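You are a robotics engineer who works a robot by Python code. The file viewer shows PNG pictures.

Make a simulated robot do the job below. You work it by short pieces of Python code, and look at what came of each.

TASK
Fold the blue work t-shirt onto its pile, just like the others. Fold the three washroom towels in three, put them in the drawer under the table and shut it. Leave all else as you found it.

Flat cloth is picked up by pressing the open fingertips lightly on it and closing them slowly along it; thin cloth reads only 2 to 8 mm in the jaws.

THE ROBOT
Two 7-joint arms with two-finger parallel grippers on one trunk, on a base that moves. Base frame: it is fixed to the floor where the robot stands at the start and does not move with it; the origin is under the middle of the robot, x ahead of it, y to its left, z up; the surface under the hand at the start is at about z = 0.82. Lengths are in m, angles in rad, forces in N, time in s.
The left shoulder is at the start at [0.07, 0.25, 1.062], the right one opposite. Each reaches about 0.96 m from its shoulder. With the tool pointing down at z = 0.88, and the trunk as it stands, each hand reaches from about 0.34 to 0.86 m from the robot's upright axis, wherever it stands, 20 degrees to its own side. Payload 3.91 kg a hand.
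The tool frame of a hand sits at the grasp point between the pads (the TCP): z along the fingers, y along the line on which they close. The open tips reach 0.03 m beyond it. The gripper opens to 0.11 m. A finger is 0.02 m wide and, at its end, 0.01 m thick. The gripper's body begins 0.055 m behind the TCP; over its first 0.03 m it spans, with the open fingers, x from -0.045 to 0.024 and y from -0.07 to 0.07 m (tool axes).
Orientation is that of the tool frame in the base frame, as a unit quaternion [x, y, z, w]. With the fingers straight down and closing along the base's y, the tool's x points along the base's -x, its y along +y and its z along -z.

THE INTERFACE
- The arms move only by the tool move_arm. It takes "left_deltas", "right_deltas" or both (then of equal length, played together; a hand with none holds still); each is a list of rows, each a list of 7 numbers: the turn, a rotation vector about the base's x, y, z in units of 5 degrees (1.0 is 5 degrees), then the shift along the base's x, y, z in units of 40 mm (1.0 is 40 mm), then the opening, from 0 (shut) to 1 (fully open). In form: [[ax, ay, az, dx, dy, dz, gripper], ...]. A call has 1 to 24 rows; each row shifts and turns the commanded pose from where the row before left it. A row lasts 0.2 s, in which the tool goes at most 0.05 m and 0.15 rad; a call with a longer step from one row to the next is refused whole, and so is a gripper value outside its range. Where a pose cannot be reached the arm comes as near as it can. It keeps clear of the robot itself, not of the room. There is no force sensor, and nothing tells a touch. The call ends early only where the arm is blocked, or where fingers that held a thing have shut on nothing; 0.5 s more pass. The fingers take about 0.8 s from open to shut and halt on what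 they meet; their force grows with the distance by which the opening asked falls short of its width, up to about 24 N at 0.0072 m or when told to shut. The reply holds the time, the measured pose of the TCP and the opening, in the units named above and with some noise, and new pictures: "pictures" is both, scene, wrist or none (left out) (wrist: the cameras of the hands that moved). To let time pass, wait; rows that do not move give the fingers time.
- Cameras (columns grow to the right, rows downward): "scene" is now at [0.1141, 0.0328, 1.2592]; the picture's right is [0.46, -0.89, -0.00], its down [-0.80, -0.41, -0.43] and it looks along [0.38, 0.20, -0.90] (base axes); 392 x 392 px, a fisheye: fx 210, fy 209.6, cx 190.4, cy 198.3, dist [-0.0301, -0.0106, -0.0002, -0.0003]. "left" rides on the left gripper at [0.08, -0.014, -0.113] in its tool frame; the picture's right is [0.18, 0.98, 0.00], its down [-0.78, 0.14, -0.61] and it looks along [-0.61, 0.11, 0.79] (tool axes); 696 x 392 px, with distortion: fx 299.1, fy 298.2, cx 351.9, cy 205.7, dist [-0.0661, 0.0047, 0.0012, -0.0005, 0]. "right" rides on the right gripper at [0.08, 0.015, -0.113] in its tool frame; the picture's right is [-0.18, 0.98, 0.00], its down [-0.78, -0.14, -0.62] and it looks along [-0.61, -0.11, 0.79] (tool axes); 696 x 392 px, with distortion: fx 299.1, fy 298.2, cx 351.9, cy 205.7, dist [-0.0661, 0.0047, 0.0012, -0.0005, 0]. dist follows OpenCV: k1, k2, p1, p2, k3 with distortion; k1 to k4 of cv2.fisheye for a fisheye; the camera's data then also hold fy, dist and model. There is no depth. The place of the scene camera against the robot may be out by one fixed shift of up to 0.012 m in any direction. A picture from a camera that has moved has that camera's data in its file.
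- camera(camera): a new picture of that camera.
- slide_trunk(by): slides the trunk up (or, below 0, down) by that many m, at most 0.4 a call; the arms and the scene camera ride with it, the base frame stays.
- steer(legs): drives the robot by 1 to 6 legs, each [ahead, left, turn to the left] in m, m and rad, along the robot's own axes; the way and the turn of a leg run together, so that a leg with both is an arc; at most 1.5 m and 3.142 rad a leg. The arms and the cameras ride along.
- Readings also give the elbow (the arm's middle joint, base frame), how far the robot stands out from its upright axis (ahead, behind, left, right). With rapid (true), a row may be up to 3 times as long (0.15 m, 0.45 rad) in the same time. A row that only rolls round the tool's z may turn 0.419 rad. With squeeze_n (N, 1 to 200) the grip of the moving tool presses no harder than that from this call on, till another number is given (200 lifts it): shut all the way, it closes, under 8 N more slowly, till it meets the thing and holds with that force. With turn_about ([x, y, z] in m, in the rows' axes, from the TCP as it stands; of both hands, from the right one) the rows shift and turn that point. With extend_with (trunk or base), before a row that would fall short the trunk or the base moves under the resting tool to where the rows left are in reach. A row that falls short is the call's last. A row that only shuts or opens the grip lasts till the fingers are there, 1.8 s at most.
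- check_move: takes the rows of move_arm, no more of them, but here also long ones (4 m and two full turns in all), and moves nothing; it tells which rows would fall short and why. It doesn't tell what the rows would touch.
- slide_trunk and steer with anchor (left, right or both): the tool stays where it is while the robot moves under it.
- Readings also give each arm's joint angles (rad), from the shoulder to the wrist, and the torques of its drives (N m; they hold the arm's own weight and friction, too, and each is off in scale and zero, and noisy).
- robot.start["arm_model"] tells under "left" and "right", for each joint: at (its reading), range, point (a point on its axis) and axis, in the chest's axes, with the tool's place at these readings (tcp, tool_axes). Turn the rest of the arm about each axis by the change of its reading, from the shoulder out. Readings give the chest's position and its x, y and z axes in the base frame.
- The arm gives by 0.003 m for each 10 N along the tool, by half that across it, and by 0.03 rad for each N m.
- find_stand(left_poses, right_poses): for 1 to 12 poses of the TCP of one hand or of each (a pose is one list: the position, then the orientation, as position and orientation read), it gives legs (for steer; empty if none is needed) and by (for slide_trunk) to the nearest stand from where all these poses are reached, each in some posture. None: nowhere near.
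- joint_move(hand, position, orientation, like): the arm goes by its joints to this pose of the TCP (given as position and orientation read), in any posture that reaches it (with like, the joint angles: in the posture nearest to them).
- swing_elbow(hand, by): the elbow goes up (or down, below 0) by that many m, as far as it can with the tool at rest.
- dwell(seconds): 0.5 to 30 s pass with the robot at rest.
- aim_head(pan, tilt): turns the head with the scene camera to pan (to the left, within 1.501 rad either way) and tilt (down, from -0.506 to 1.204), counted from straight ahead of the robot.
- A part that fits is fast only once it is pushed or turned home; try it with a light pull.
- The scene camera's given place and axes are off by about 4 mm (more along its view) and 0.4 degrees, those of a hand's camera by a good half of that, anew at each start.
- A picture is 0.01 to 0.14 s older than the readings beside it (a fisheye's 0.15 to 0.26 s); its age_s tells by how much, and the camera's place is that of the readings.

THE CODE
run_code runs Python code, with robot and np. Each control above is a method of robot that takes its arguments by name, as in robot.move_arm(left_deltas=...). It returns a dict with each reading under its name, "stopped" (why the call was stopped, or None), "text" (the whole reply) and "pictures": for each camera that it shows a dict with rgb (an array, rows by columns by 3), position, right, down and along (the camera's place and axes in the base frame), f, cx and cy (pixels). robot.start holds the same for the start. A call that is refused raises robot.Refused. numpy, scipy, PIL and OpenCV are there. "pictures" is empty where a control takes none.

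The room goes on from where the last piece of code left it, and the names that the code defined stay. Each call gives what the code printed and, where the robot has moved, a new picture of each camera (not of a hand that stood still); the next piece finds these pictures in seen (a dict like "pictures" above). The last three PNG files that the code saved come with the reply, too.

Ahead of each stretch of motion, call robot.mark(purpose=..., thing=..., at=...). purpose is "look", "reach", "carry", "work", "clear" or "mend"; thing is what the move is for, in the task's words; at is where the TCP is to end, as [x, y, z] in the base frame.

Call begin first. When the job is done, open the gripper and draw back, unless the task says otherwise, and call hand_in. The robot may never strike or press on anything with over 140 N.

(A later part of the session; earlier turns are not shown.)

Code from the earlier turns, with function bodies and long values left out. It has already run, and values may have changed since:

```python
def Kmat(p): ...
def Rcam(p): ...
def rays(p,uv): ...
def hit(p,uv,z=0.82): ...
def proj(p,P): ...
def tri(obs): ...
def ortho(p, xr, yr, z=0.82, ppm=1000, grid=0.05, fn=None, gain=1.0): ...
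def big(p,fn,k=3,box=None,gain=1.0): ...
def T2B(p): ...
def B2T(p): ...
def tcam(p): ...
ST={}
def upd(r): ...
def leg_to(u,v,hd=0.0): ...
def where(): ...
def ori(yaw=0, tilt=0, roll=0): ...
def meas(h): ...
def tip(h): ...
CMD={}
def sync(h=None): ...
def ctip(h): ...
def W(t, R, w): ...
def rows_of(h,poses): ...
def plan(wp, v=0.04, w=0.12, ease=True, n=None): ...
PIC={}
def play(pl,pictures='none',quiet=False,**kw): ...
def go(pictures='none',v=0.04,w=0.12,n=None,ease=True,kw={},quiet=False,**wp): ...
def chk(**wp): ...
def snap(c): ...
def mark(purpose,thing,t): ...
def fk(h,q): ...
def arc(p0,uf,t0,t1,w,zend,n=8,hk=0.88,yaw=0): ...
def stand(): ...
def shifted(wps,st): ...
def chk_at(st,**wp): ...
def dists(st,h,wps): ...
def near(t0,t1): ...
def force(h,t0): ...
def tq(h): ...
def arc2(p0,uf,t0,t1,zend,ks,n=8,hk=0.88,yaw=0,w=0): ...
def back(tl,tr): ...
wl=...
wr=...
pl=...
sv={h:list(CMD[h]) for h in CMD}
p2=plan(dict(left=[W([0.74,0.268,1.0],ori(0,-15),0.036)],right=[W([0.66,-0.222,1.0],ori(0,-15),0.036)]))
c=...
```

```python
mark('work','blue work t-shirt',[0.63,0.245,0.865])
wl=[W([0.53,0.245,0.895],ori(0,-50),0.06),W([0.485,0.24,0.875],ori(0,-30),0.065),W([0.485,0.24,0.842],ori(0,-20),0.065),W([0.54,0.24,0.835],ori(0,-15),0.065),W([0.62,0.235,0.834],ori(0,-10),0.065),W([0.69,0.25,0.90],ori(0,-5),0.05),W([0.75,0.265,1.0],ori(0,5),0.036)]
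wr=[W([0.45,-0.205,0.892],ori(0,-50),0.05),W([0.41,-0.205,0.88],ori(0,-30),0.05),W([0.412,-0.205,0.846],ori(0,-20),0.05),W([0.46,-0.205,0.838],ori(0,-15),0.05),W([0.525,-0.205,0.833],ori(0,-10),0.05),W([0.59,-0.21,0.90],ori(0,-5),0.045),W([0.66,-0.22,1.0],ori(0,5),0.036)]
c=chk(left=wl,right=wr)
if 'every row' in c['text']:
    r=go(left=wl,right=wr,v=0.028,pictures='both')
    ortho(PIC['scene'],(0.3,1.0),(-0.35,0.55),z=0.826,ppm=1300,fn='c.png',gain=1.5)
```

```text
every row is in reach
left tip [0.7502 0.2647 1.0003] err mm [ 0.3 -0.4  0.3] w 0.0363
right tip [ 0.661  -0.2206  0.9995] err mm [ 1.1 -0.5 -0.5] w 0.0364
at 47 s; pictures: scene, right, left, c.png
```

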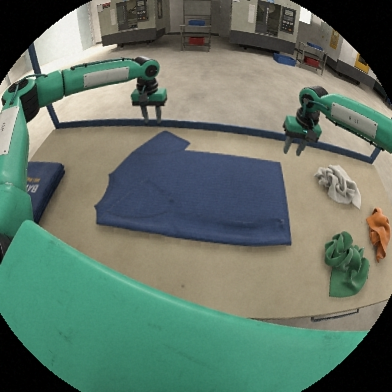

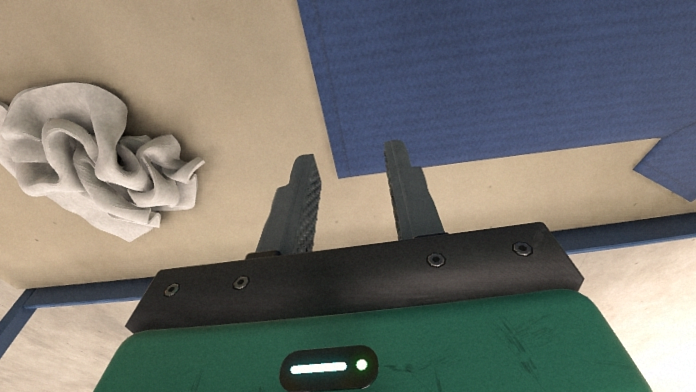

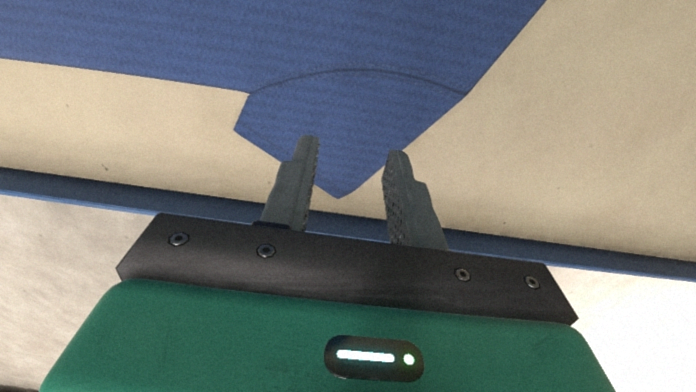

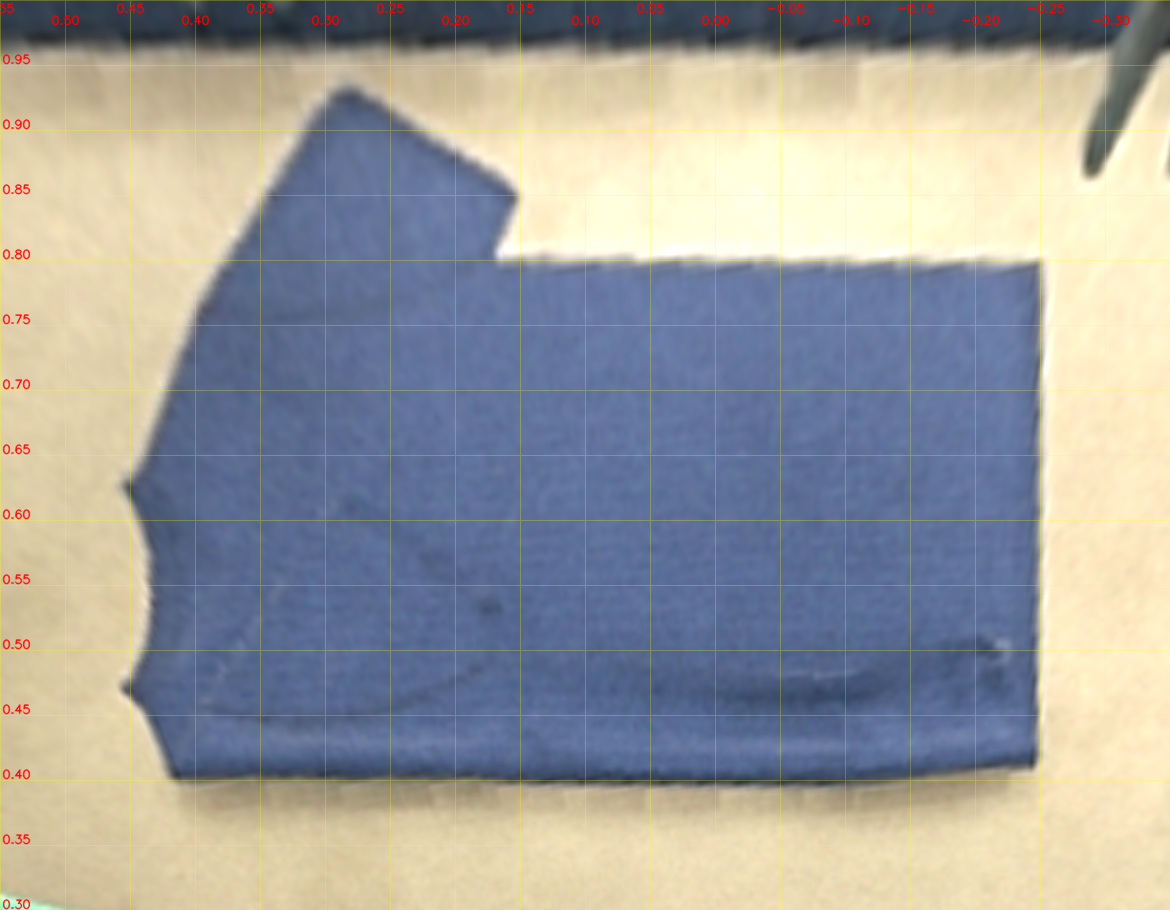

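```python
print('sleeve tip',hit(PIC['left'],(339,198),0.825).round(4),'cuff low',hit(PIC['left'],(234,130),0.825).round(4),'armpit',hit(PIC['left'],(251,93),0.825).round(4))
print('hem far',hit(PIC['right'],(338,179),0.825).round(4))
mark('reach','blue work t-shirt',[0.9,0.268,0.89])
r=upd(robot.slide_trunk(by=-0.11)); sync()
wl=[W([0.9,0.268,0.862],ori(0,10),0.036)]; wr=[W([0.783,-0.224,0.862],ori(0,10),0.036)]
c=chk(left=wl+[W([0.905,0.268,0.82],ori(0,10),0.036)],right=wr+[W([0.79,-0.224,0.82],ori(0,10),0.036)])
if 'every row' in c['text']:
    r=go(left=wl,right=wr,pictures='wrist'); where()
    ortho(PIC['left'],(0.75,1.0),(0.1,0.45),z=0.825,ppm=2400,grid=0.02,fn='a.png',gain=1.2)
    ortho(PIC['right'],(0.65,0.9),(-0.38,-0.05),z=0.825,ppm=2400,grid=0.02,fn='b.png',gain=1.2)
```

```text
sleeve tip [[0.9311 0.2758 0.825 ]] cuff low [[0.8489 0.1392 0.825 ]] armpit [[0.8001 0.1609 0.825 ]]
hem far [[ 0.8027 -0.2618  0.825 ]]
every row is in reach
left tip [0.9015 0.2681 0.8608] err mm [ 1.5  0.2 -1.2] w 0.0363
right tip [ 0.7827 -0.2239  0.861 ] err mm [-0.4  0.1 -1. ] w 0.0364
base T [0.    0.048] -0.213 chest z 1.102 t 50.3
left [0.8962 0.2682 0.8903] w 0.0363 z [ 0.17 -0.01 -0.98] y [ 0.    1.   -0.01] q [ 1.66  0.51 -1.94  0.68  1.82 -1.26  0.36] elb [0.51 0.38 1.13]
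right [ 0.7774 -0.2239  0.8905] w 0.0364 z [ 0.18  0.   -0.98] y [0. 1. 0.] q [ 1.69  0.16 -1.96  0.79 -1.29  1.22 -2.75] elb [ 0.39 -0.34  1.14]
at 50 s; pictures: scene, right, left, a.png, b.png
```

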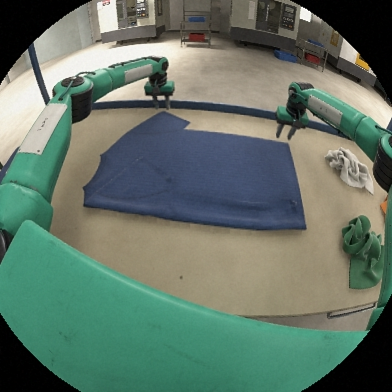

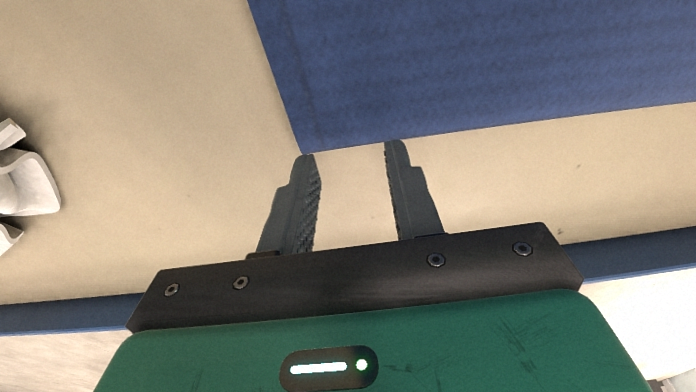

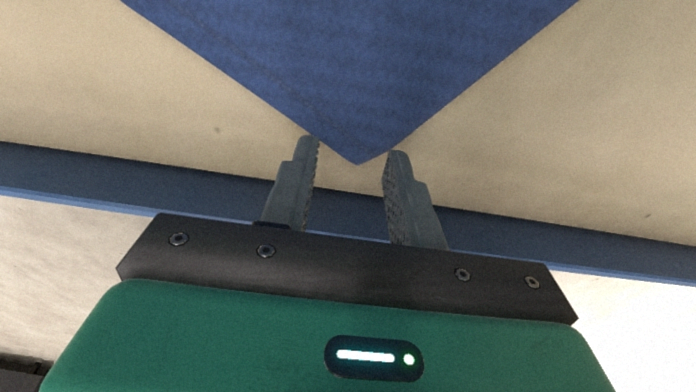

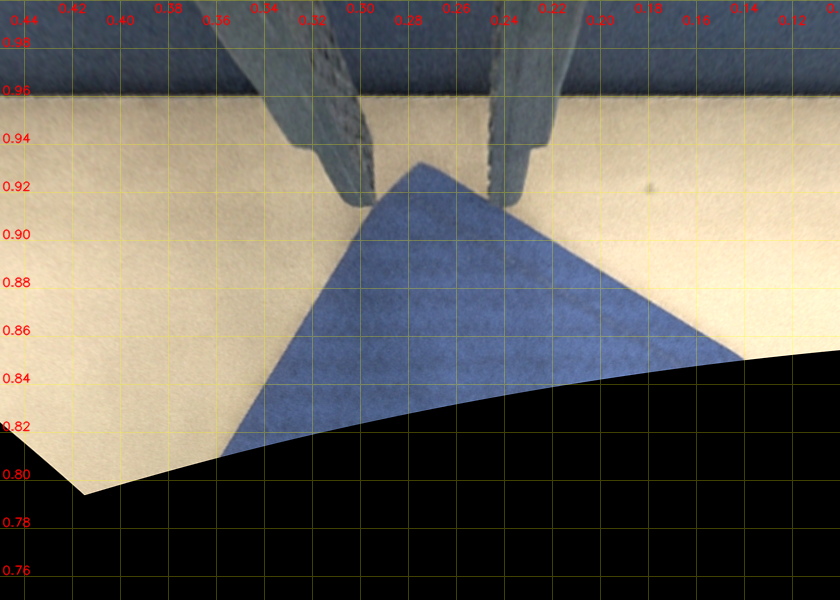

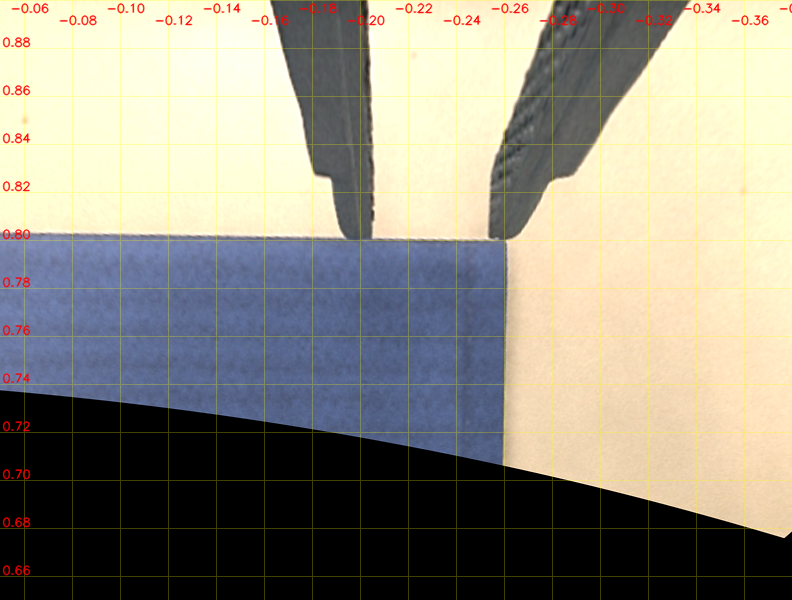

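```python
mark('reach','blue work t-shirt',[0.902,0.268,0.853])
tq0={h:tq(h) for h in('left','right')}
go(left=[W([0.906,0.268,0.832],ori(0,10),.036),W([0.906,0.268,0.8235],ori(0,10),.036)],right=[W([0.792,-0.229,0.832],ori(0,10),.036),W([0.792,-0.229,0.8235],ori(0,10),.036)],v=0.015)
print({h:force(h,tq0[h]).round(1) for h in tq0})
```

```text
left tip [0.9076 0.2683 0.8305] err mm [1.4 0.5 7. ] w 0.0363
right tip [ 0.7918 -0.2287  0.8285] err mm [-0.4  0.4  5. ] w 0.0364
{'left': array([-0.9,  0.2, 13.6]), 'right': array([-1.2,  1. , 10.8])}
at 52 s; pictures: scene, right, left
```

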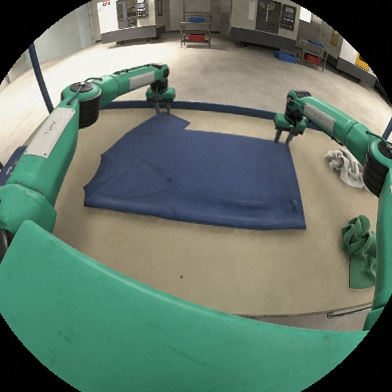

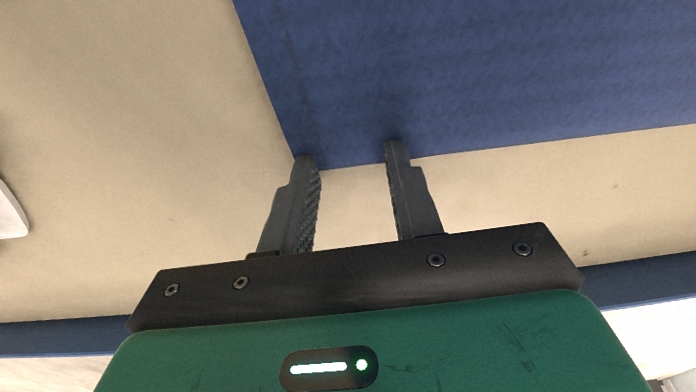

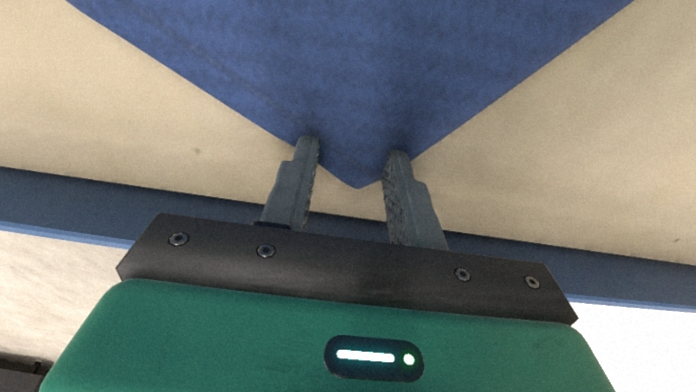

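```python
mark('work','blue work t-shirt',[0.902,0.268,0.857])
r=go(left=[W([0.906,0.268,0.827],ori(0,10),0)],right=[W([0.792,-0.216,0.826],ori(0,10),0)],n=6,ease=False)
wl=[W([0.885,0.268,0.875],ori(0,10),0),W([0.79,0.268,0.965],ori(0,15),0),W([0.69,0.268,1.008],ori(0,22),0),W([0.60,0.268,0.955],ori(0,28),0),W([0.545,0.268,0.885],ori(0,30),0)]
wr=[W([0.782,-0.216,0.848],ori(0,12),0),W([0.74,-0.216,0.882],ori(0,22),0),W([0.695,-0.216,0.897],ori(0,34),0),W([0.668,-0.216,0.884],ori(0,44),0),W([0.652,-0.216,0.866],ori(0,50),0)]
c=chk(left=wl,right=wr)
if min(ST['left_grip_width'],ST['right_grip_width'])>0.002 and 'every row' in c['text']:
    mark('work','blue work t-shirt',[0.53,0.268,0.91])
    r=go(left=wl,right=wr,v=0.028,pictures='both')
    ortho(PIC['scene'],(0.3,0.9),(-0.35,0.55),z=0.826,ppm=1300,fn='c.png',gain=1.5)
```

```text
left tip [0.9073 0.2671 0.8306] err mm [ 1.2 -0.7  3.6] w 0.0059
right tip [ 0.7927 -0.2173  0.8284] err mm [ 0.5 -1.3  2.4] w 0.0028
every row is in reach
left tip [0.5449 0.2675 0.8847] err mm [ 0.  -0.5 -0.3] w 0.0034
right tip [ 0.6514 -0.2161  0.8653] err mm [-0.6 -0.1 -0.7] w 0.0021
at 59 s; pictures: scene, right, left, c.png
```

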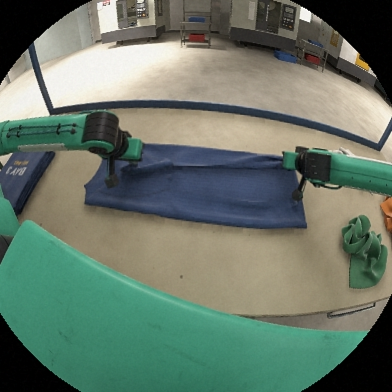

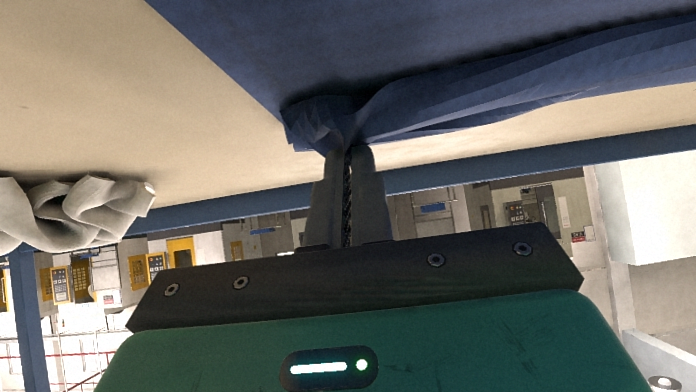

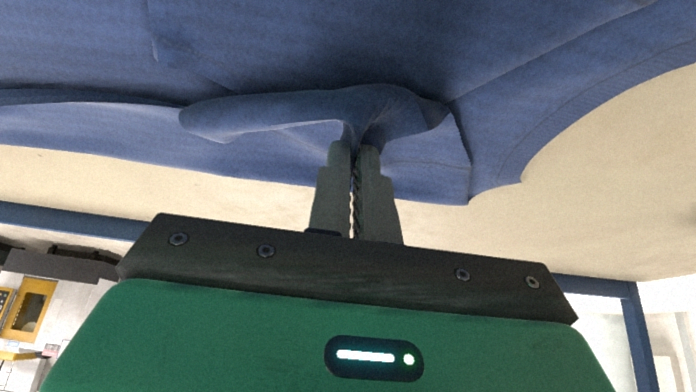

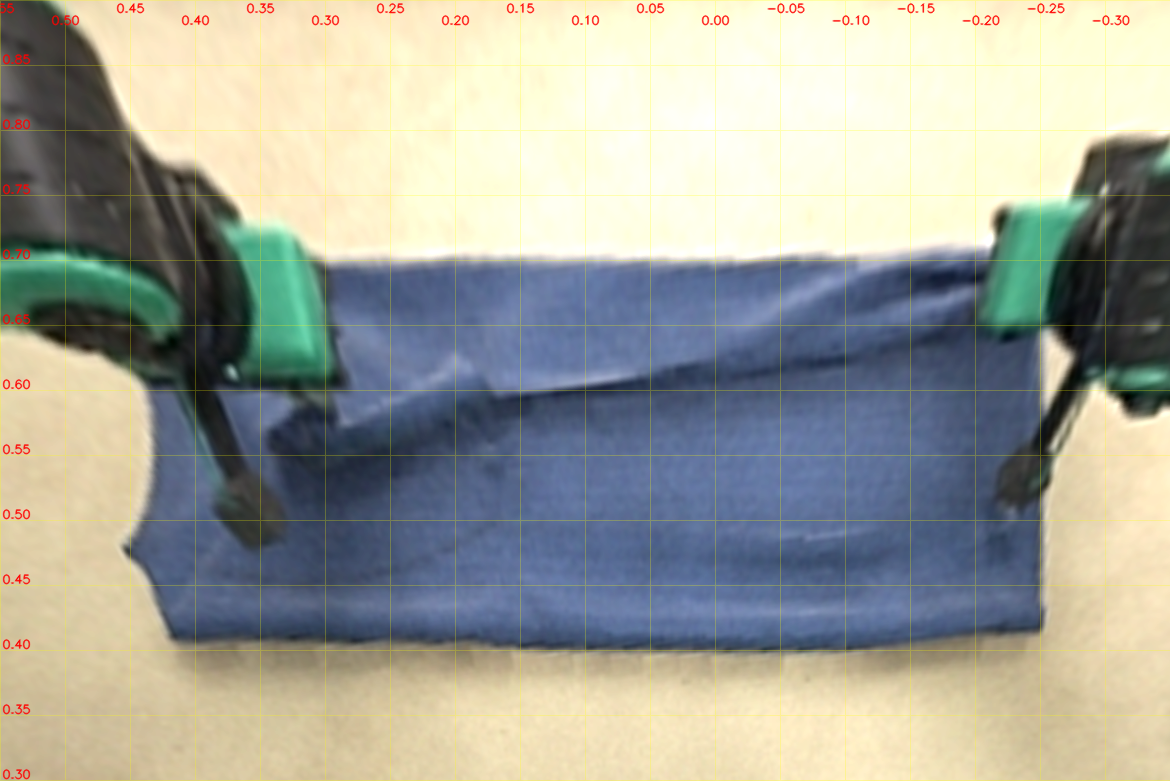

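```python
mark('work','blue work t-shirt',[0.52,0.268,0.895])
go(left=[W([0.532,0.268,0.866],ori(0,30),0)],right=[W([0.641,-0.216,0.856],ori(0,50),0)],n=2)
mark('clear','blue work t-shirt',[0.52,0.268,0.895])
r=go(left=[W([0.527,0.268,0.866],ori(0,30),0.05)],right=[W([0.636,-0.216,0.857],ori(0,50),0.05)],n=2,pictures='both')
big(PIC['left'],'a.png',2.5,box=(100,0,600,260),gain=1.6)
big(PIC['right'],'b.png',2.5,box=(200,0,696,260),gain=1.8)
ortho(PIC['scene'],(0.3,0.9),(-0.35,0.55),z=0.83,ppm=1300,fn='c.png',gain=1.5)
```

```text
left tip [0.5323 0.2674 0.8653] err mm [ 0.1 -0.5 -0.8] w 0.0034
right tip [ 0.6402 -0.2155  0.8554] err mm [-0.8  0.5 -0.6] w 0.0021
left tip [0.5275 0.2682 0.8655] err mm [ 0.5  0.2 -0.5] w 0.0503
right tip [ 0.6355 -0.2155  0.8567] err mm [-0.5  0.5 -0.3] w 0.0501
at 61 s; pictures: scene, right, left, a.png, b.png, c.png
```

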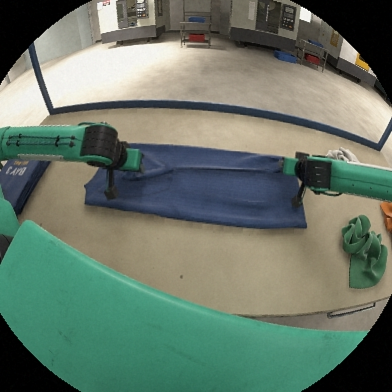

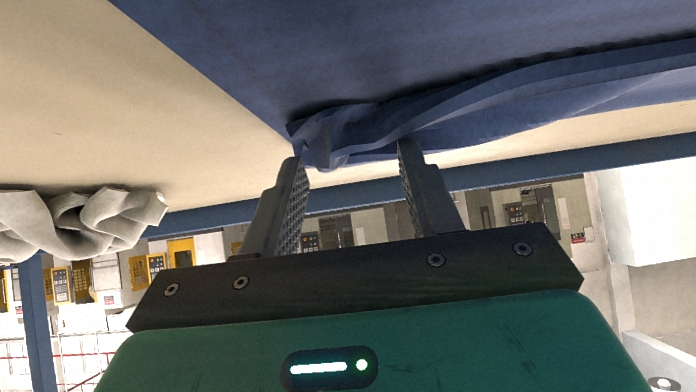

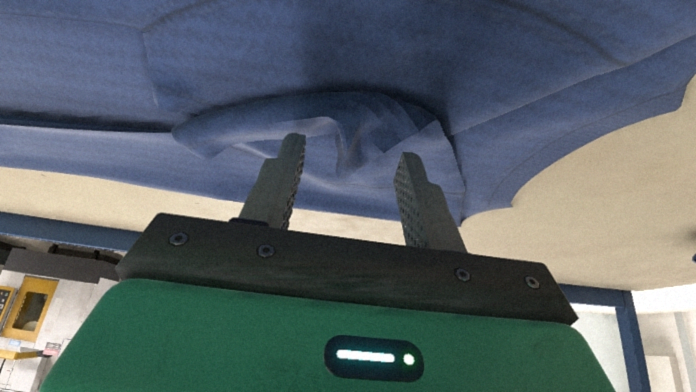

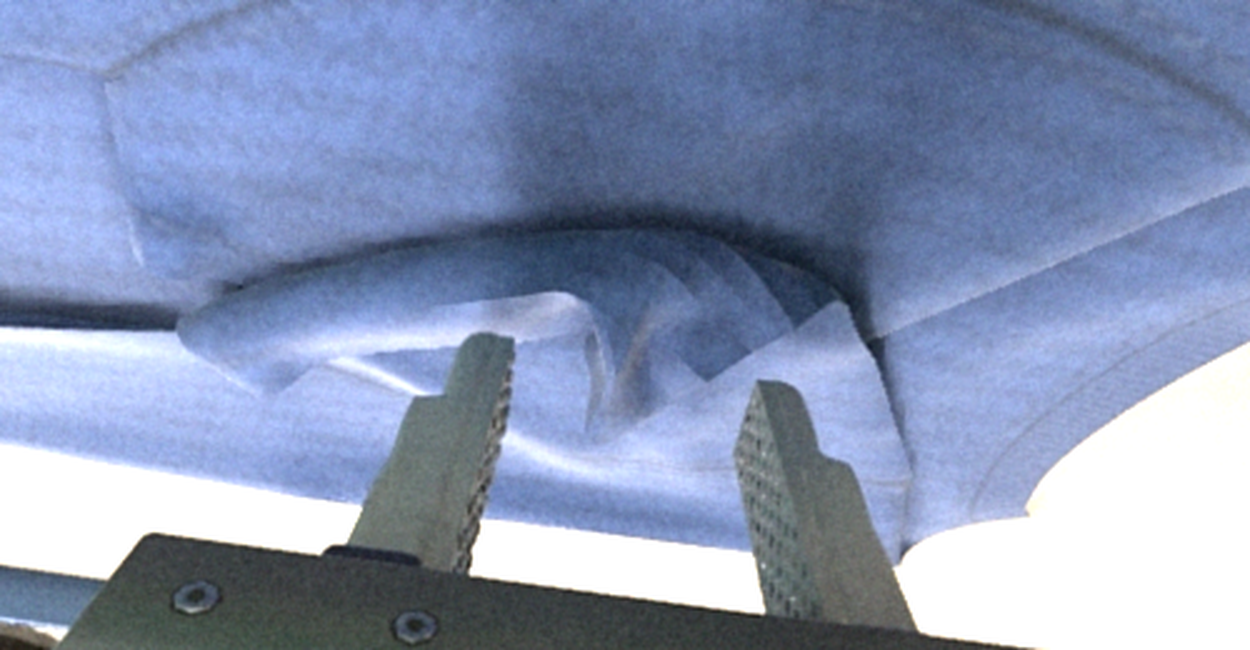

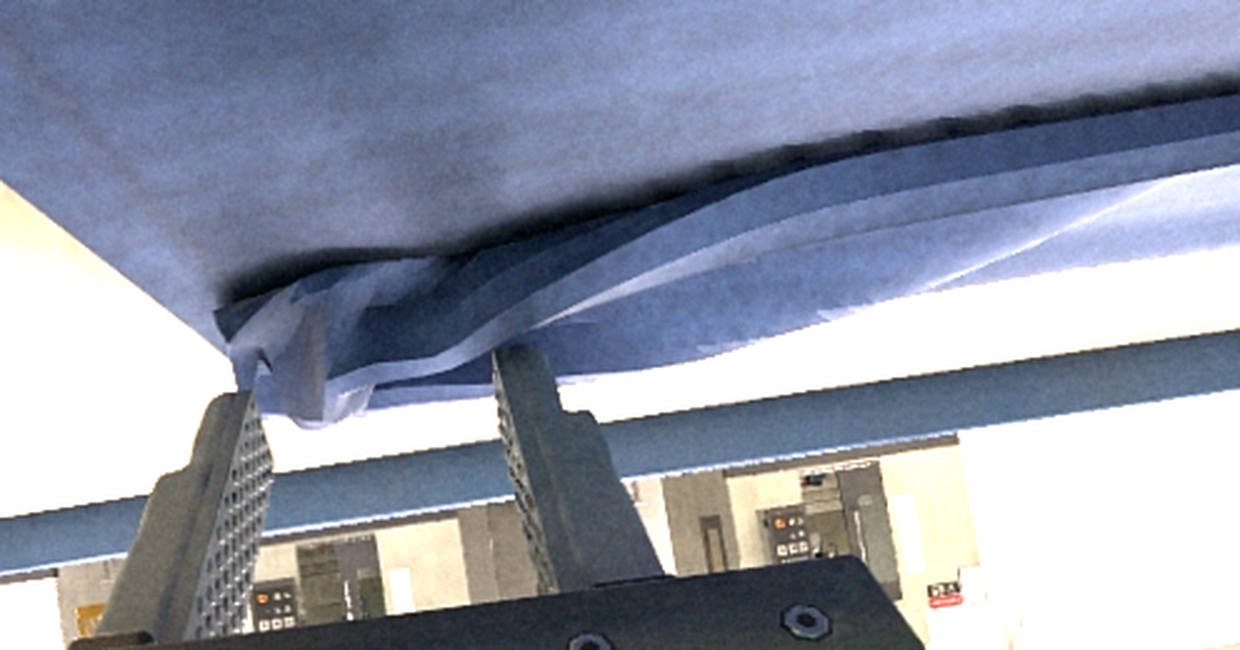

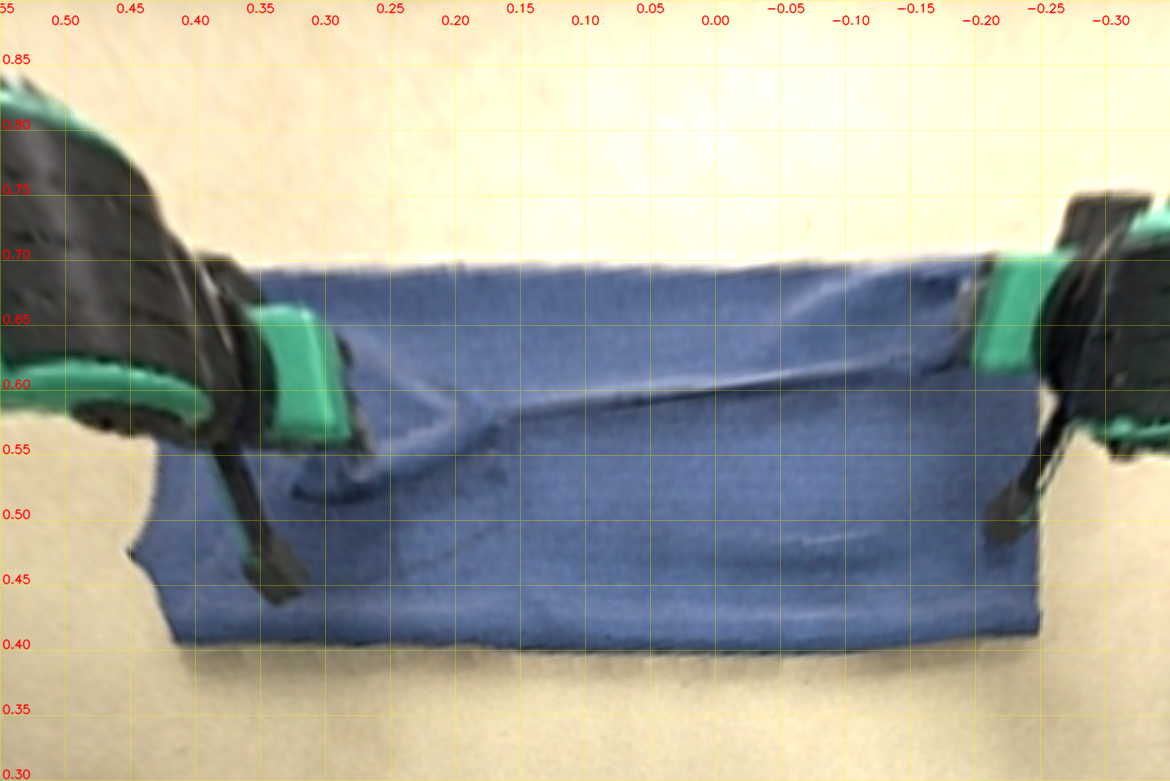

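```python
mark('work','blue work t-shirt',[0.47,0.243,0.87])
wl=[W([0.56,0.25,0.888],ori(0,24),0.06),W([0.605,0.243,0.878],ori(0,16),0.065),W([0.605,0.243,0.846],ori(0,12),0.065),W([0.55,0.243,0.839],ori(0,8),0.065),W([0.468,0.243,0.837],ori(0,0),0.065),W([0.44,0.22,0.90],ori(5,0),0.055),W([0.44,0.15,1.0],ori(25,0),0.04)]
wr=[W([0.655,-0.195,0.888],ori(0,38),0.07),W([0.69,-0.178,0.88],ori(0,24),0.085),W([0.688,-0.178,0.849],ori(0,16),0.085),W([0.64,-0.178,0.841],ori(0,10),0.085),W([0.572,-0.178,0.834],ori(0,5),0.085),W([0.565,-0.22,0.90],ori(5,0),0.065),W([0.61,-0.29,1.0],ori(25,0),0.04)]
c=chk(left=wl,right=wr)
if 'every row' in c['text']:
    r=go(left=wl,right=wr,v=0.028,pictures='both')
    ortho(PIC['scene'],(0.3,0.9),(-0.35,0.55),z=0.83,ppm=1300,fn='c.png',gain=1.5)
```

```text
every row is in reach
left tip [0.4407 0.1501 0.9995] err mm [ 0.6  0.1 -0.5] w 0.0402
right tip [ 0.6097 -0.2902  0.9995] err mm [-0.4 -0.3 -0.5] w 0.0391
at 66 s; pictures: scene, right, left, c.png
```

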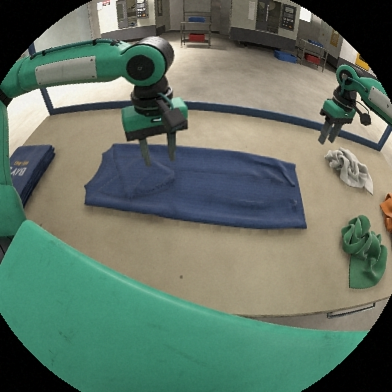

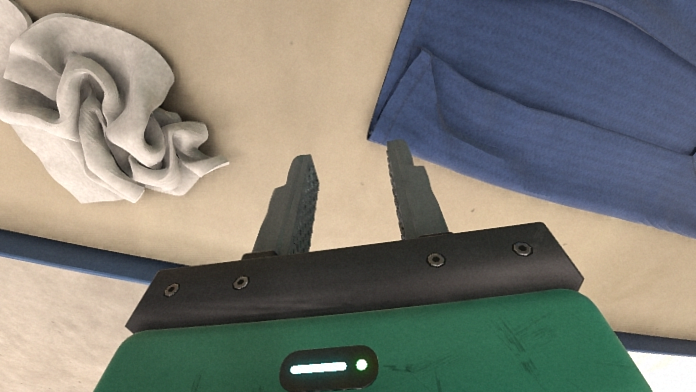

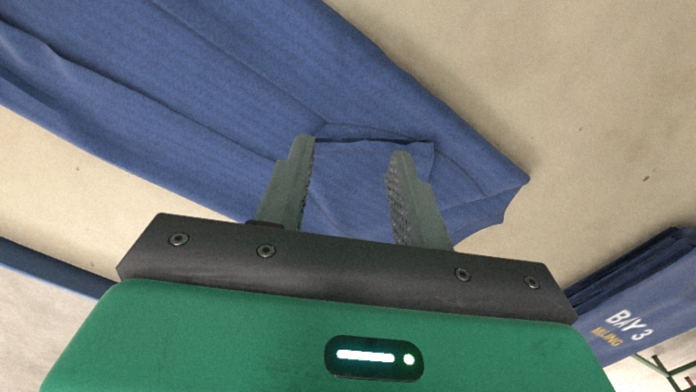

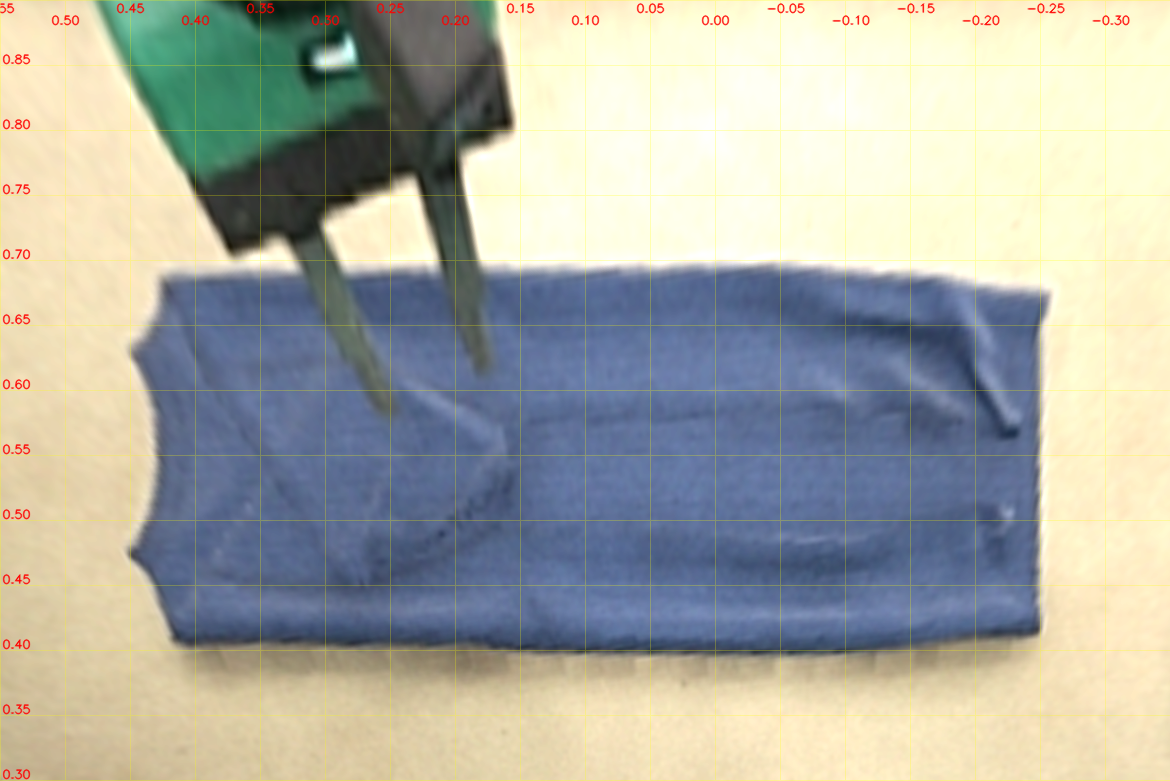

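```python
def half(u,t0,t1,yaw=90):
    pts=[(-0.245,0.87),(-0.245,0.825),(-0.20,0.90),(-0.06,1.03),(0.09,1.125),(0.24,1.01),(0.365,0.88)]
    ts=[t0,t0,t0,t0+(t1-t0)*.25,t0+(t1-t0)*.5,t0+(t1-t0)*.8,t1]
    return [W([u,v,z],ori(yaw,t),0.036) for (v,z),t in zip(pts,ts)]
def okat(st,**wp):
    r=robot.check_move(**{h+'_deltas':rows_of(h,shifted(w,st)) for h,w in wp.items()}); return r['text']
import itertools,time
t_=time.time()
for st in [(0,0.048,-0.213,1.10),(0,0.05,0,1.10),(0,0.05,0,1.2),(0,0,0.4,1.10),(0,0,0.4,1.2),(0,-0.1,0.4,1.2),(0,-0.1,0.7,1.2),(0,0.05,0.7,1.2),(0,0.1,0.4,1.2),(0,-0.05,1.0,1.2)]:
    print(st,okat(st,left=half(0.445,15,-45),right=half(0.645,15,-45))[:260])
print(time.time()-t_)
```

```text
(0, 0.048, -0.213, 1.1) left hand would fall short: row 1, 2, 3 (row 1: the arm would meet the robot's body; short by 0.029 m and 0.087 rad; another posture of the arm reaches the last pose; with extend_with the robot looks for a place from which the rows are in reach)
right hand wou
(0, 0.05, 0, 1.1) left hand would fall short: row 1, 2, 3, 4 (row 1: joint 2, 7 at its end (1 is at the shoulder); short by 0.07 m and 0.122 rad; another posture of the arm reaches the last pose; with extend_with the robot looks for a place from which the rows are in reach)
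rig
(0, 0.05, 0, 1.2) left hand would fall short: row 1, 2, 3, 4, 5, 6 (row 1: joint 2, 7 at its end (1 is at the shoulder); short by 0.062 m and 0.105 rad; another posture of the arm reaches the last pose; with extend_with the robot looks for a place from which the rows are in rea
(0, 0, 0.4, 1.1) left hand would fall short: row 1, 2, 3, 4 (row 1: joint 2 at its end (1 is at the shoulder); short by 0.163 m and 0.157 rad; another posture of the arm reaches the last pose; with extend_with the robot looks for a place from which the rows are in reach)
right
(0, 0, 0.4, 1.2) left hand would fall short: row 1, 2, 3, 4 (row 1: joint 2 at its end (1 is at the shoulder); short by 0.169 m and 0.157 rad; another posture of the arm reaches the last pose; with extend_with the robot looks for a place from which the rows are in reach)
right
(0, -0.1, 0.4, 1.2) left hand would fall short: row 1, 2, 3 (row 1: the arm would meet the robot's body; short by 0.072 m and 0.07 rad; another posture of the arm reaches the last pose; with extend_with the robot looks for a place from which the rows are in reach)
right hand woul
(0, -0.1, 0.7, 1.2) left hand would fall short: row 1, 2, 3, 4 (row 1: joint 2 at its end (1 is at the shoulder); short by 0.186 m and 0.087 rad; another posture of the arm reaches the last pose; with extend_with the robot looks for a place from which the rows are in reach)
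right
(0, 0.05, 0.7, 1.2) left hand would fall short: row 1, 2, 3, 4, 5 (row 1: joint 2 at its end (1 is at the shoulder); short by 0.329 m and 0.14 rad; another posture of the arm reaches the last pose; with extend_with the robot looks for a place from which the rows are in reach)
rig
(0, 0.1, 0.4, 1.2) left hand would fall short: row 1, 2, 3, 4 (row 1: joint 2 at its end (1 is at the shoulder); short by 0.267 m and 0.209 rad; another posture of the arm reaches the last pose; with extend_with the robot looks for a place from which the rows are in reach)
right
(0, -0.05, 1.0, 1.2) left hand would fall short: row 1, 2, 3, 4, 5 (row 1: joint 2 at its end (1 is at the shoulder); short by 0.335 m and 0.122 rad; another posture of the arm reaches the last pose; with extend_with the robot looks for a place from which the rows are in reach)
ri
7.408367872238159
at 66 s; pictures: scene
```

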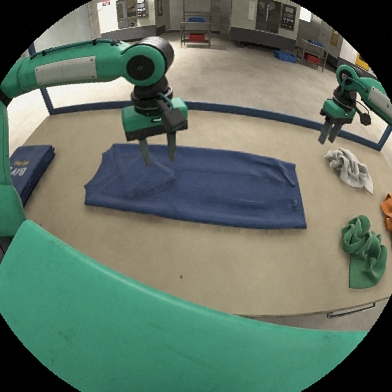

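```python
where()
HL=half(0.645,-25,45,-90); HR=half(0.445,-25,45,-90)
for st in [(0,0.048,-0.213,1.10),(0,0.048,-0.213,1.2),(0,0.1,-0.3,1.15)]:
    print('A',st,okat(st,left=HL[:5],right=HR[:5])[:420])
for st in [(0,0.048,-0.213,1.10),(0,0.2,-0.213,1.10),(0,0.35,-0.213,1.10),(0,0.45,-0.213,1.10),(0,0.45,0,1.10),(-0.05,0.45,0,1.10),(0,0.5,-0.3,1.10)]:
    print('B',st,okat(st,left=HL[4:],right=HR[4:])[:420])
```

```text
base T [0.    0.048] -0.213 chest z 1.1025 t 66.0
left [0.4406 0.1501 1.0295] w 0.0402 z [ 0.  0. -1.] y [-0.42  0.91 -0.  ] q [ 2.19  0.87 -1.89  2.27  1.97 -1.46  1.96] elb [0.4  0.52 1.25]
right [ 0.6096 -0.2903  1.0295] w 0.0391 z [ 0.  0. -1.] y [-0.42  0.91  0.  ] q [ 1.98  0.57 -1.91  1.43 -1.22  1.51 -3.  ] elb [ 0.28 -0.47  1.23]
A (0, 0.048, -0.213, 1.1) left hand would fall short: row 1, 2, 3 (row 1: joint 2 at its end (1 is at the shoulder); short by 0.055 m and 0.227 rad; another posture of the arm reaches the last pose; with extend_with the robot looks for a place from which the rows are in reach)
A (0, 0.048, -0.213, 1.2) left hand would fall short: row 1, 2, 3 (row 1: joint 2 at its end (1 is at the shoulder); short by 0.066 m and 0.262 rad; another posture of the arm reaches the last pose; with extend_with the robot looks for a place from which the rows are in reach)
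A (0, 0.1, -0.3, 1.15) left hand would fall short: row 1, 2, 3 (row 1: joint 2 at its end (1 is at the shoulder); short by 0.072 m and 0.279 rad; another posture of the arm reaches the last pose; with extend_with the robot looks for a place from which the rows are in reach)
B (0, 0.048, -0.213, 1.1) right hand would fall short: row 2, 3 (row 2: the arm would meet the robot's body; short by 0.1 m and 0.175 rad; no clear posture reaches the last pose from here; it does with the base 0.0 m ahead and 0.3 to the left and the trunk moved by 0.15; with extend_with the robot looks for a place from which the rows are in reach)
B (0, 0.2, -0.213, 1.1) right hand would fall short: row 3 (row 3: the arm would meet the robot's body; short by 0.141 m and 0.192 rad; no clear posture reaches the last pose from here; it does with the base 0.0 m ahead and 0.2 to the left and the trunk moved by 0.15; with extend_with the robot looks for a place from which the rows are in reach)
B (0, 0.35, -0.213, 1.1) every row is in reach
B (0, 0.45, -0.213, 1.1) left hand would fall short: row 1 (row 1: joint 2 at its end (1 is at the shoulder); short by 0.037 m and 0.14 rad; another posture of the arm reaches the last pose; with extend_with the robot looks for a place from which the rows are in reach)
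B (0, 0.45, 0, 1.1) left hand would fall short: row 1, 2 (row 1: joint 2 at its end (1 is at the shoulder); short by 0.112 m and 0.401 rad; another posture of the arm reaches the last pose; with extend_with the robot looks for a place from which the rows are in reach)
B (-0.05, 0.45, 0, 1.1) left hand would fall short: row 1, 2 (row 1: the arm would meet the robot's body; short by 0.138 m and 0.471 rad; another posture of the arm reaches the last pose; with extend_with the robot looks for a place from which the rows are in reach)
B (0, 0.5, -0.3, 1.1) left hand would fall short: row 1 (row 1: joint 2 at its end (1 is at the shoulder); short by 0.049 m and 0.175 rad; another posture of the arm reaches the last pose; with extend_with the robot looks for a place from which the rows are in reach)
at 66 s; pictures: scene
```

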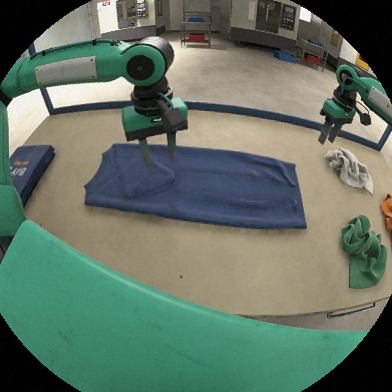

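```python
for t0 in(0,-10):
    HL=half(0.645,t0,45,-90); HR=half(0.445,t0,45,-90)
    print(t0,okat(stand(),left=HL[:5],right=HR[:5])[:420])
    print('  B',okat((0,0.35,-0.213,1.10),left=HL[4:],right=HR[4:])[:420])
ortho(PIC['right'],(0.5,0.78),(-0.35,0.05),z=0.83,ppm=2400,grid=0.02,fn='a.png',gain=1.4)
ortho(PIC['left'],(0.35,0.75),(-0.15,0.5),z=0.83,ppm=1700,grid=0.02,fn='b.png',gain=1.4)
```

```text
0 every row is in reach
  B every row is in reach
-10 left hand would fall short: row 1, 2 (row 1: joint 2 at its end (1 is at the shoulder); short by 0.007 m and 0.035 rad; another posture of the arm reaches the last pose; with extend_with the robot looks for a place from which the rows are in reach)
  B every row is in reach
at 66 s; pictures: scene, a.png, b.png
```

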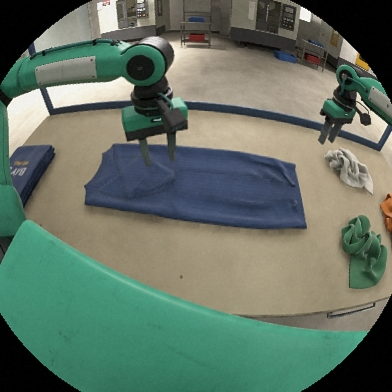

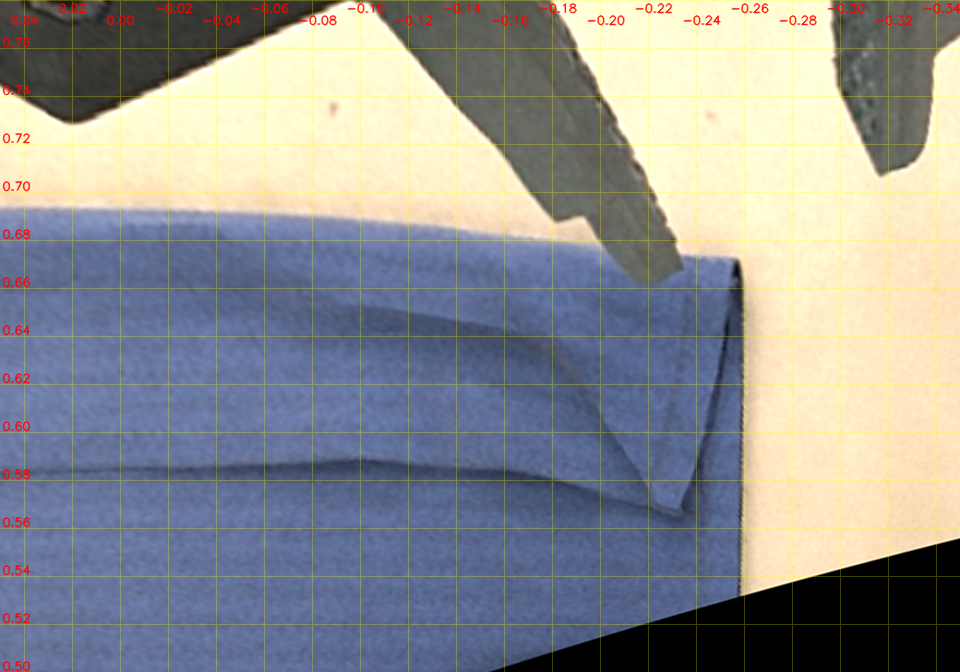

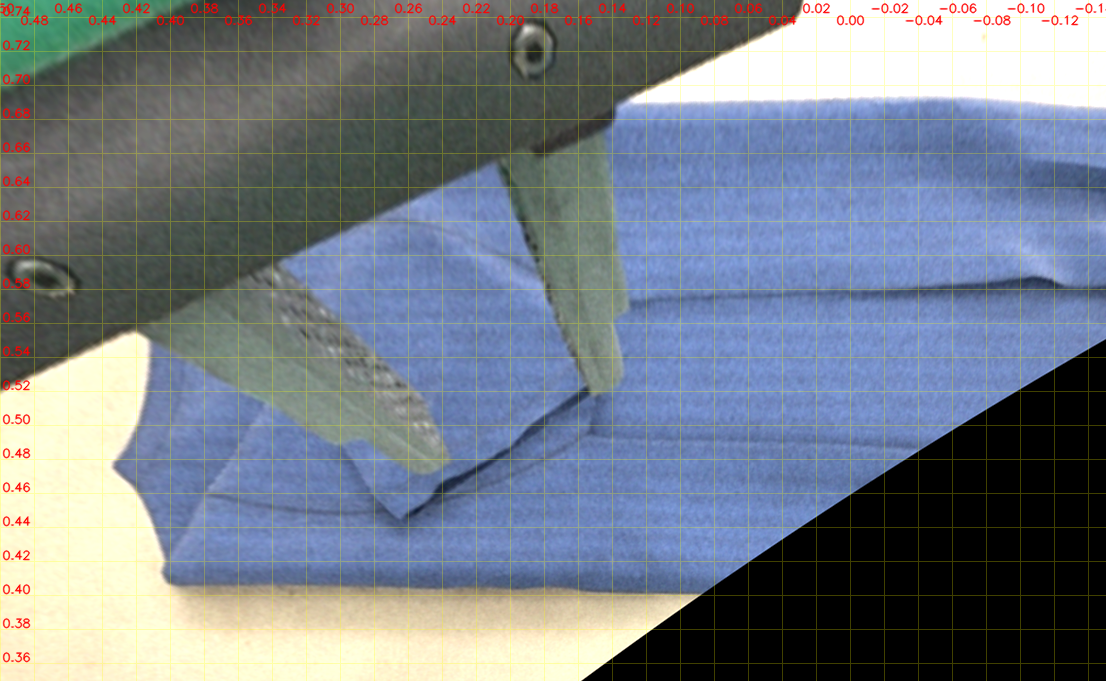

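```python
mark('reach','blue work t-shirt',[0.648,-0.243,0.895])
wl=[W([0.60,0.02,0.98],ori(-30,0),0.036),W([0.648,-0.15,0.92],ori(-75,0),0.036),W([0.648,-0.243,0.865],ori(-90,0),0.036)]
wr=[W([0.49,-0.29,0.97],ori(-35,0),0.036),W([0.44,-0.255,0.91],ori(-80,0),0.036),W([0.438,-0.243,0.865],ori(-90,0),0.036)]
c=chk(left=wl,right=wr)
if 'every row' in c['text']:
    r=go(left=wl,right=wr,v=0.045,w=0.14,pictures='both'); where()
    ortho(PIC['left'],(0.5,0.78),(-0.35,-0.05),z=0.829,ppm=2400,grid=0.02,fn='a.png',gain=1.4)
    ortho(PIC['right'],(0.32,0.6),(-0.35,-0.05),z=0.829,ppm=2400,grid=0.02,fn='b.png',gain=1.4)
```

```text
every row is in reach
left tip [ 0.6489 -0.2426  0.865 ] err mm [1.  0.4 0. ] w 0.0372
right tip [ 0.4377 -0.2427  0.8642] err mm [-0.3  0.3 -0.8] w 0.0361
base T [0.    0.048] -0.213 chest z 1.1014 t 70.5
left [ 0.649  -0.2426  0.895 ] w 0.0372 z [-0. -0. -1.] y [ 1. -0. -0.] q [ 1.63 -0.25 -1.79  0.68  1.8  -1.47 -0.45] elb [0.47 0.08 1.12]
right [ 0.4377 -0.2427  0.8942] w 0.0361 z [ 0.  0. -1.] y [ 1. -0.  0.] q [ 2.05  0.72 -2.19  2.09 -1.4   1.15 -0.56] elb [ 0.23 -0.52  1.23]
at 70 s; pictures: scene, right, left, a.png, b.png
```

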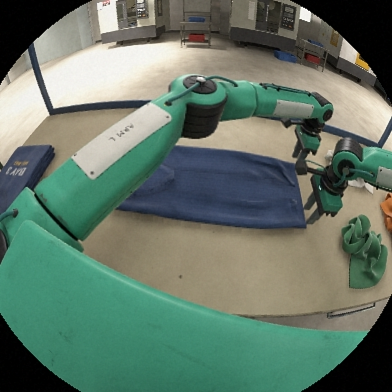

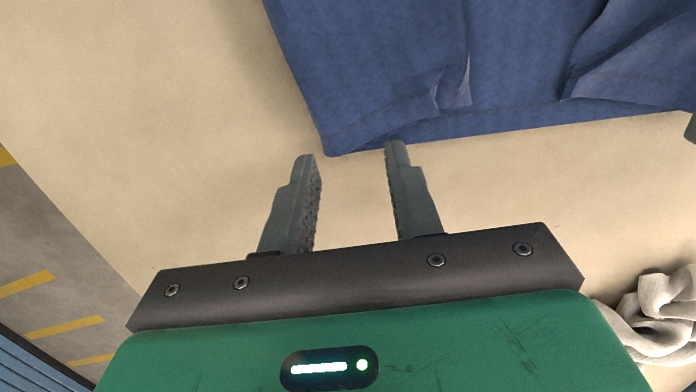

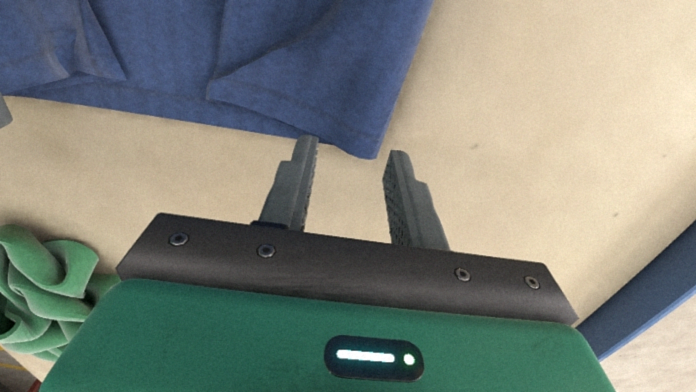

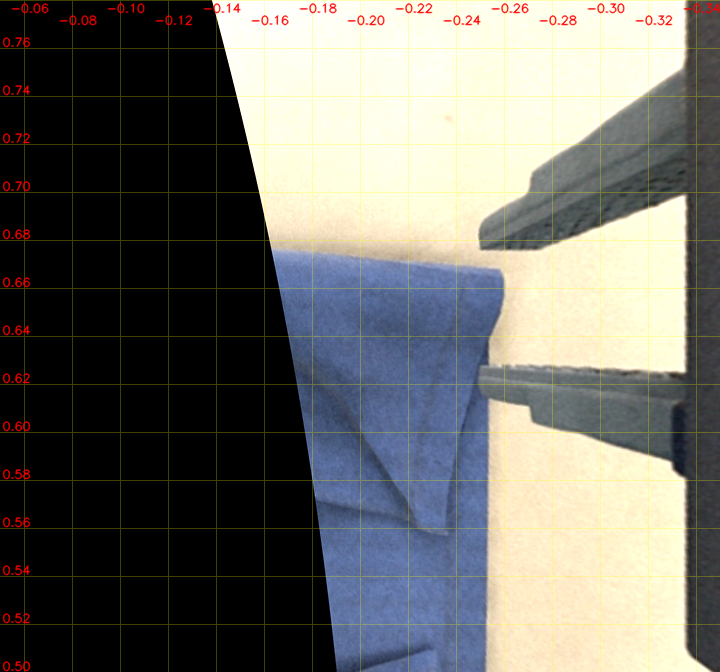

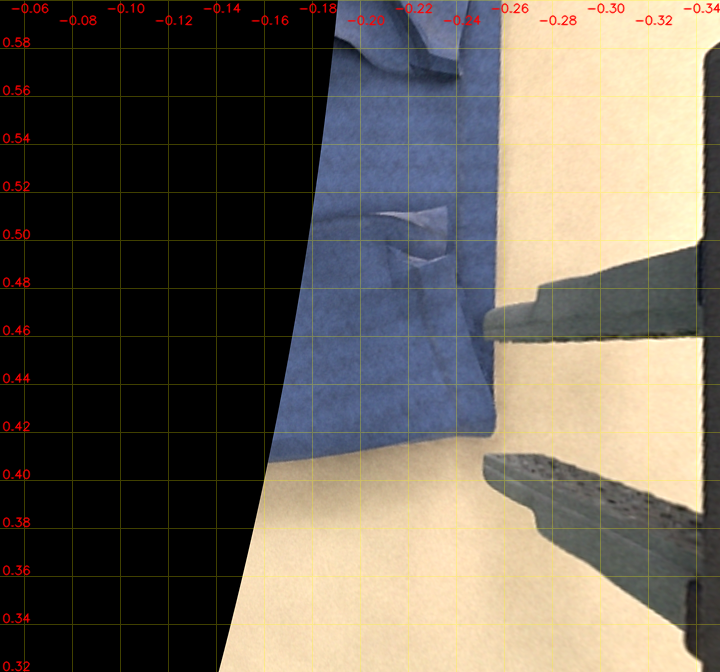

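```python
mark('reach','blue work t-shirt',[0.645,-0.238,0.856])
tq0={h:tq(h) for h in('left','right')}
go(left=[W([0.644,-0.238,0.84],ori(-90),.036),W([0.644,-0.238,0.8255],ori(-90),.036)],right=[W([0.441,-0.239,0.84],ori(-90),.036),W([0.441,-0.239,0.8245],ori(-90),.036)],v=0.015)
F={h:force(h,tq0[h]).round(1) for h in tq0}; print(F)
if all(tip(h)[2]-ctip(h)[2]>0.001 for h in F):
    mark('work','blue work t-shirt',[0.632,-0.238,0.856])
    r=go(left=[W([0.632,-0.238,0.8255],ori(-90),0)],right=[W([0.453,-0.239,0.8245],ori(-90),0)],n=6,ease=False,pictures='wrist')
    big(PIC['left'],'a.png',4,box=(200,40,500,250),gain=1.4)
    big(PIC['right'],'b.png',4,box=(200,40,500,250),gain=1.4)
```

```text
left tip [ 0.6446 -0.2381  0.8294] err mm [ 0.8 -0.1  3.9] w 0.0358
right tip [ 0.4412 -0.2387  0.8271] err mm [0.1 0.3 2.6] w 0.0358
{'left': array([0.6, 0.9, 7.8]), 'right': array([4.6, 4.4, 2. ])}
left tip [ 0.6335 -0.2376  0.8297] err mm [1.6 0.4 4.2] w 0.0048
right tip [ 0.452  -0.2382  0.8273] err mm [-1.1  0.8  2.8] w 0.0067
at 74 s; pictures: scene, right, left, a.png, b.png
```

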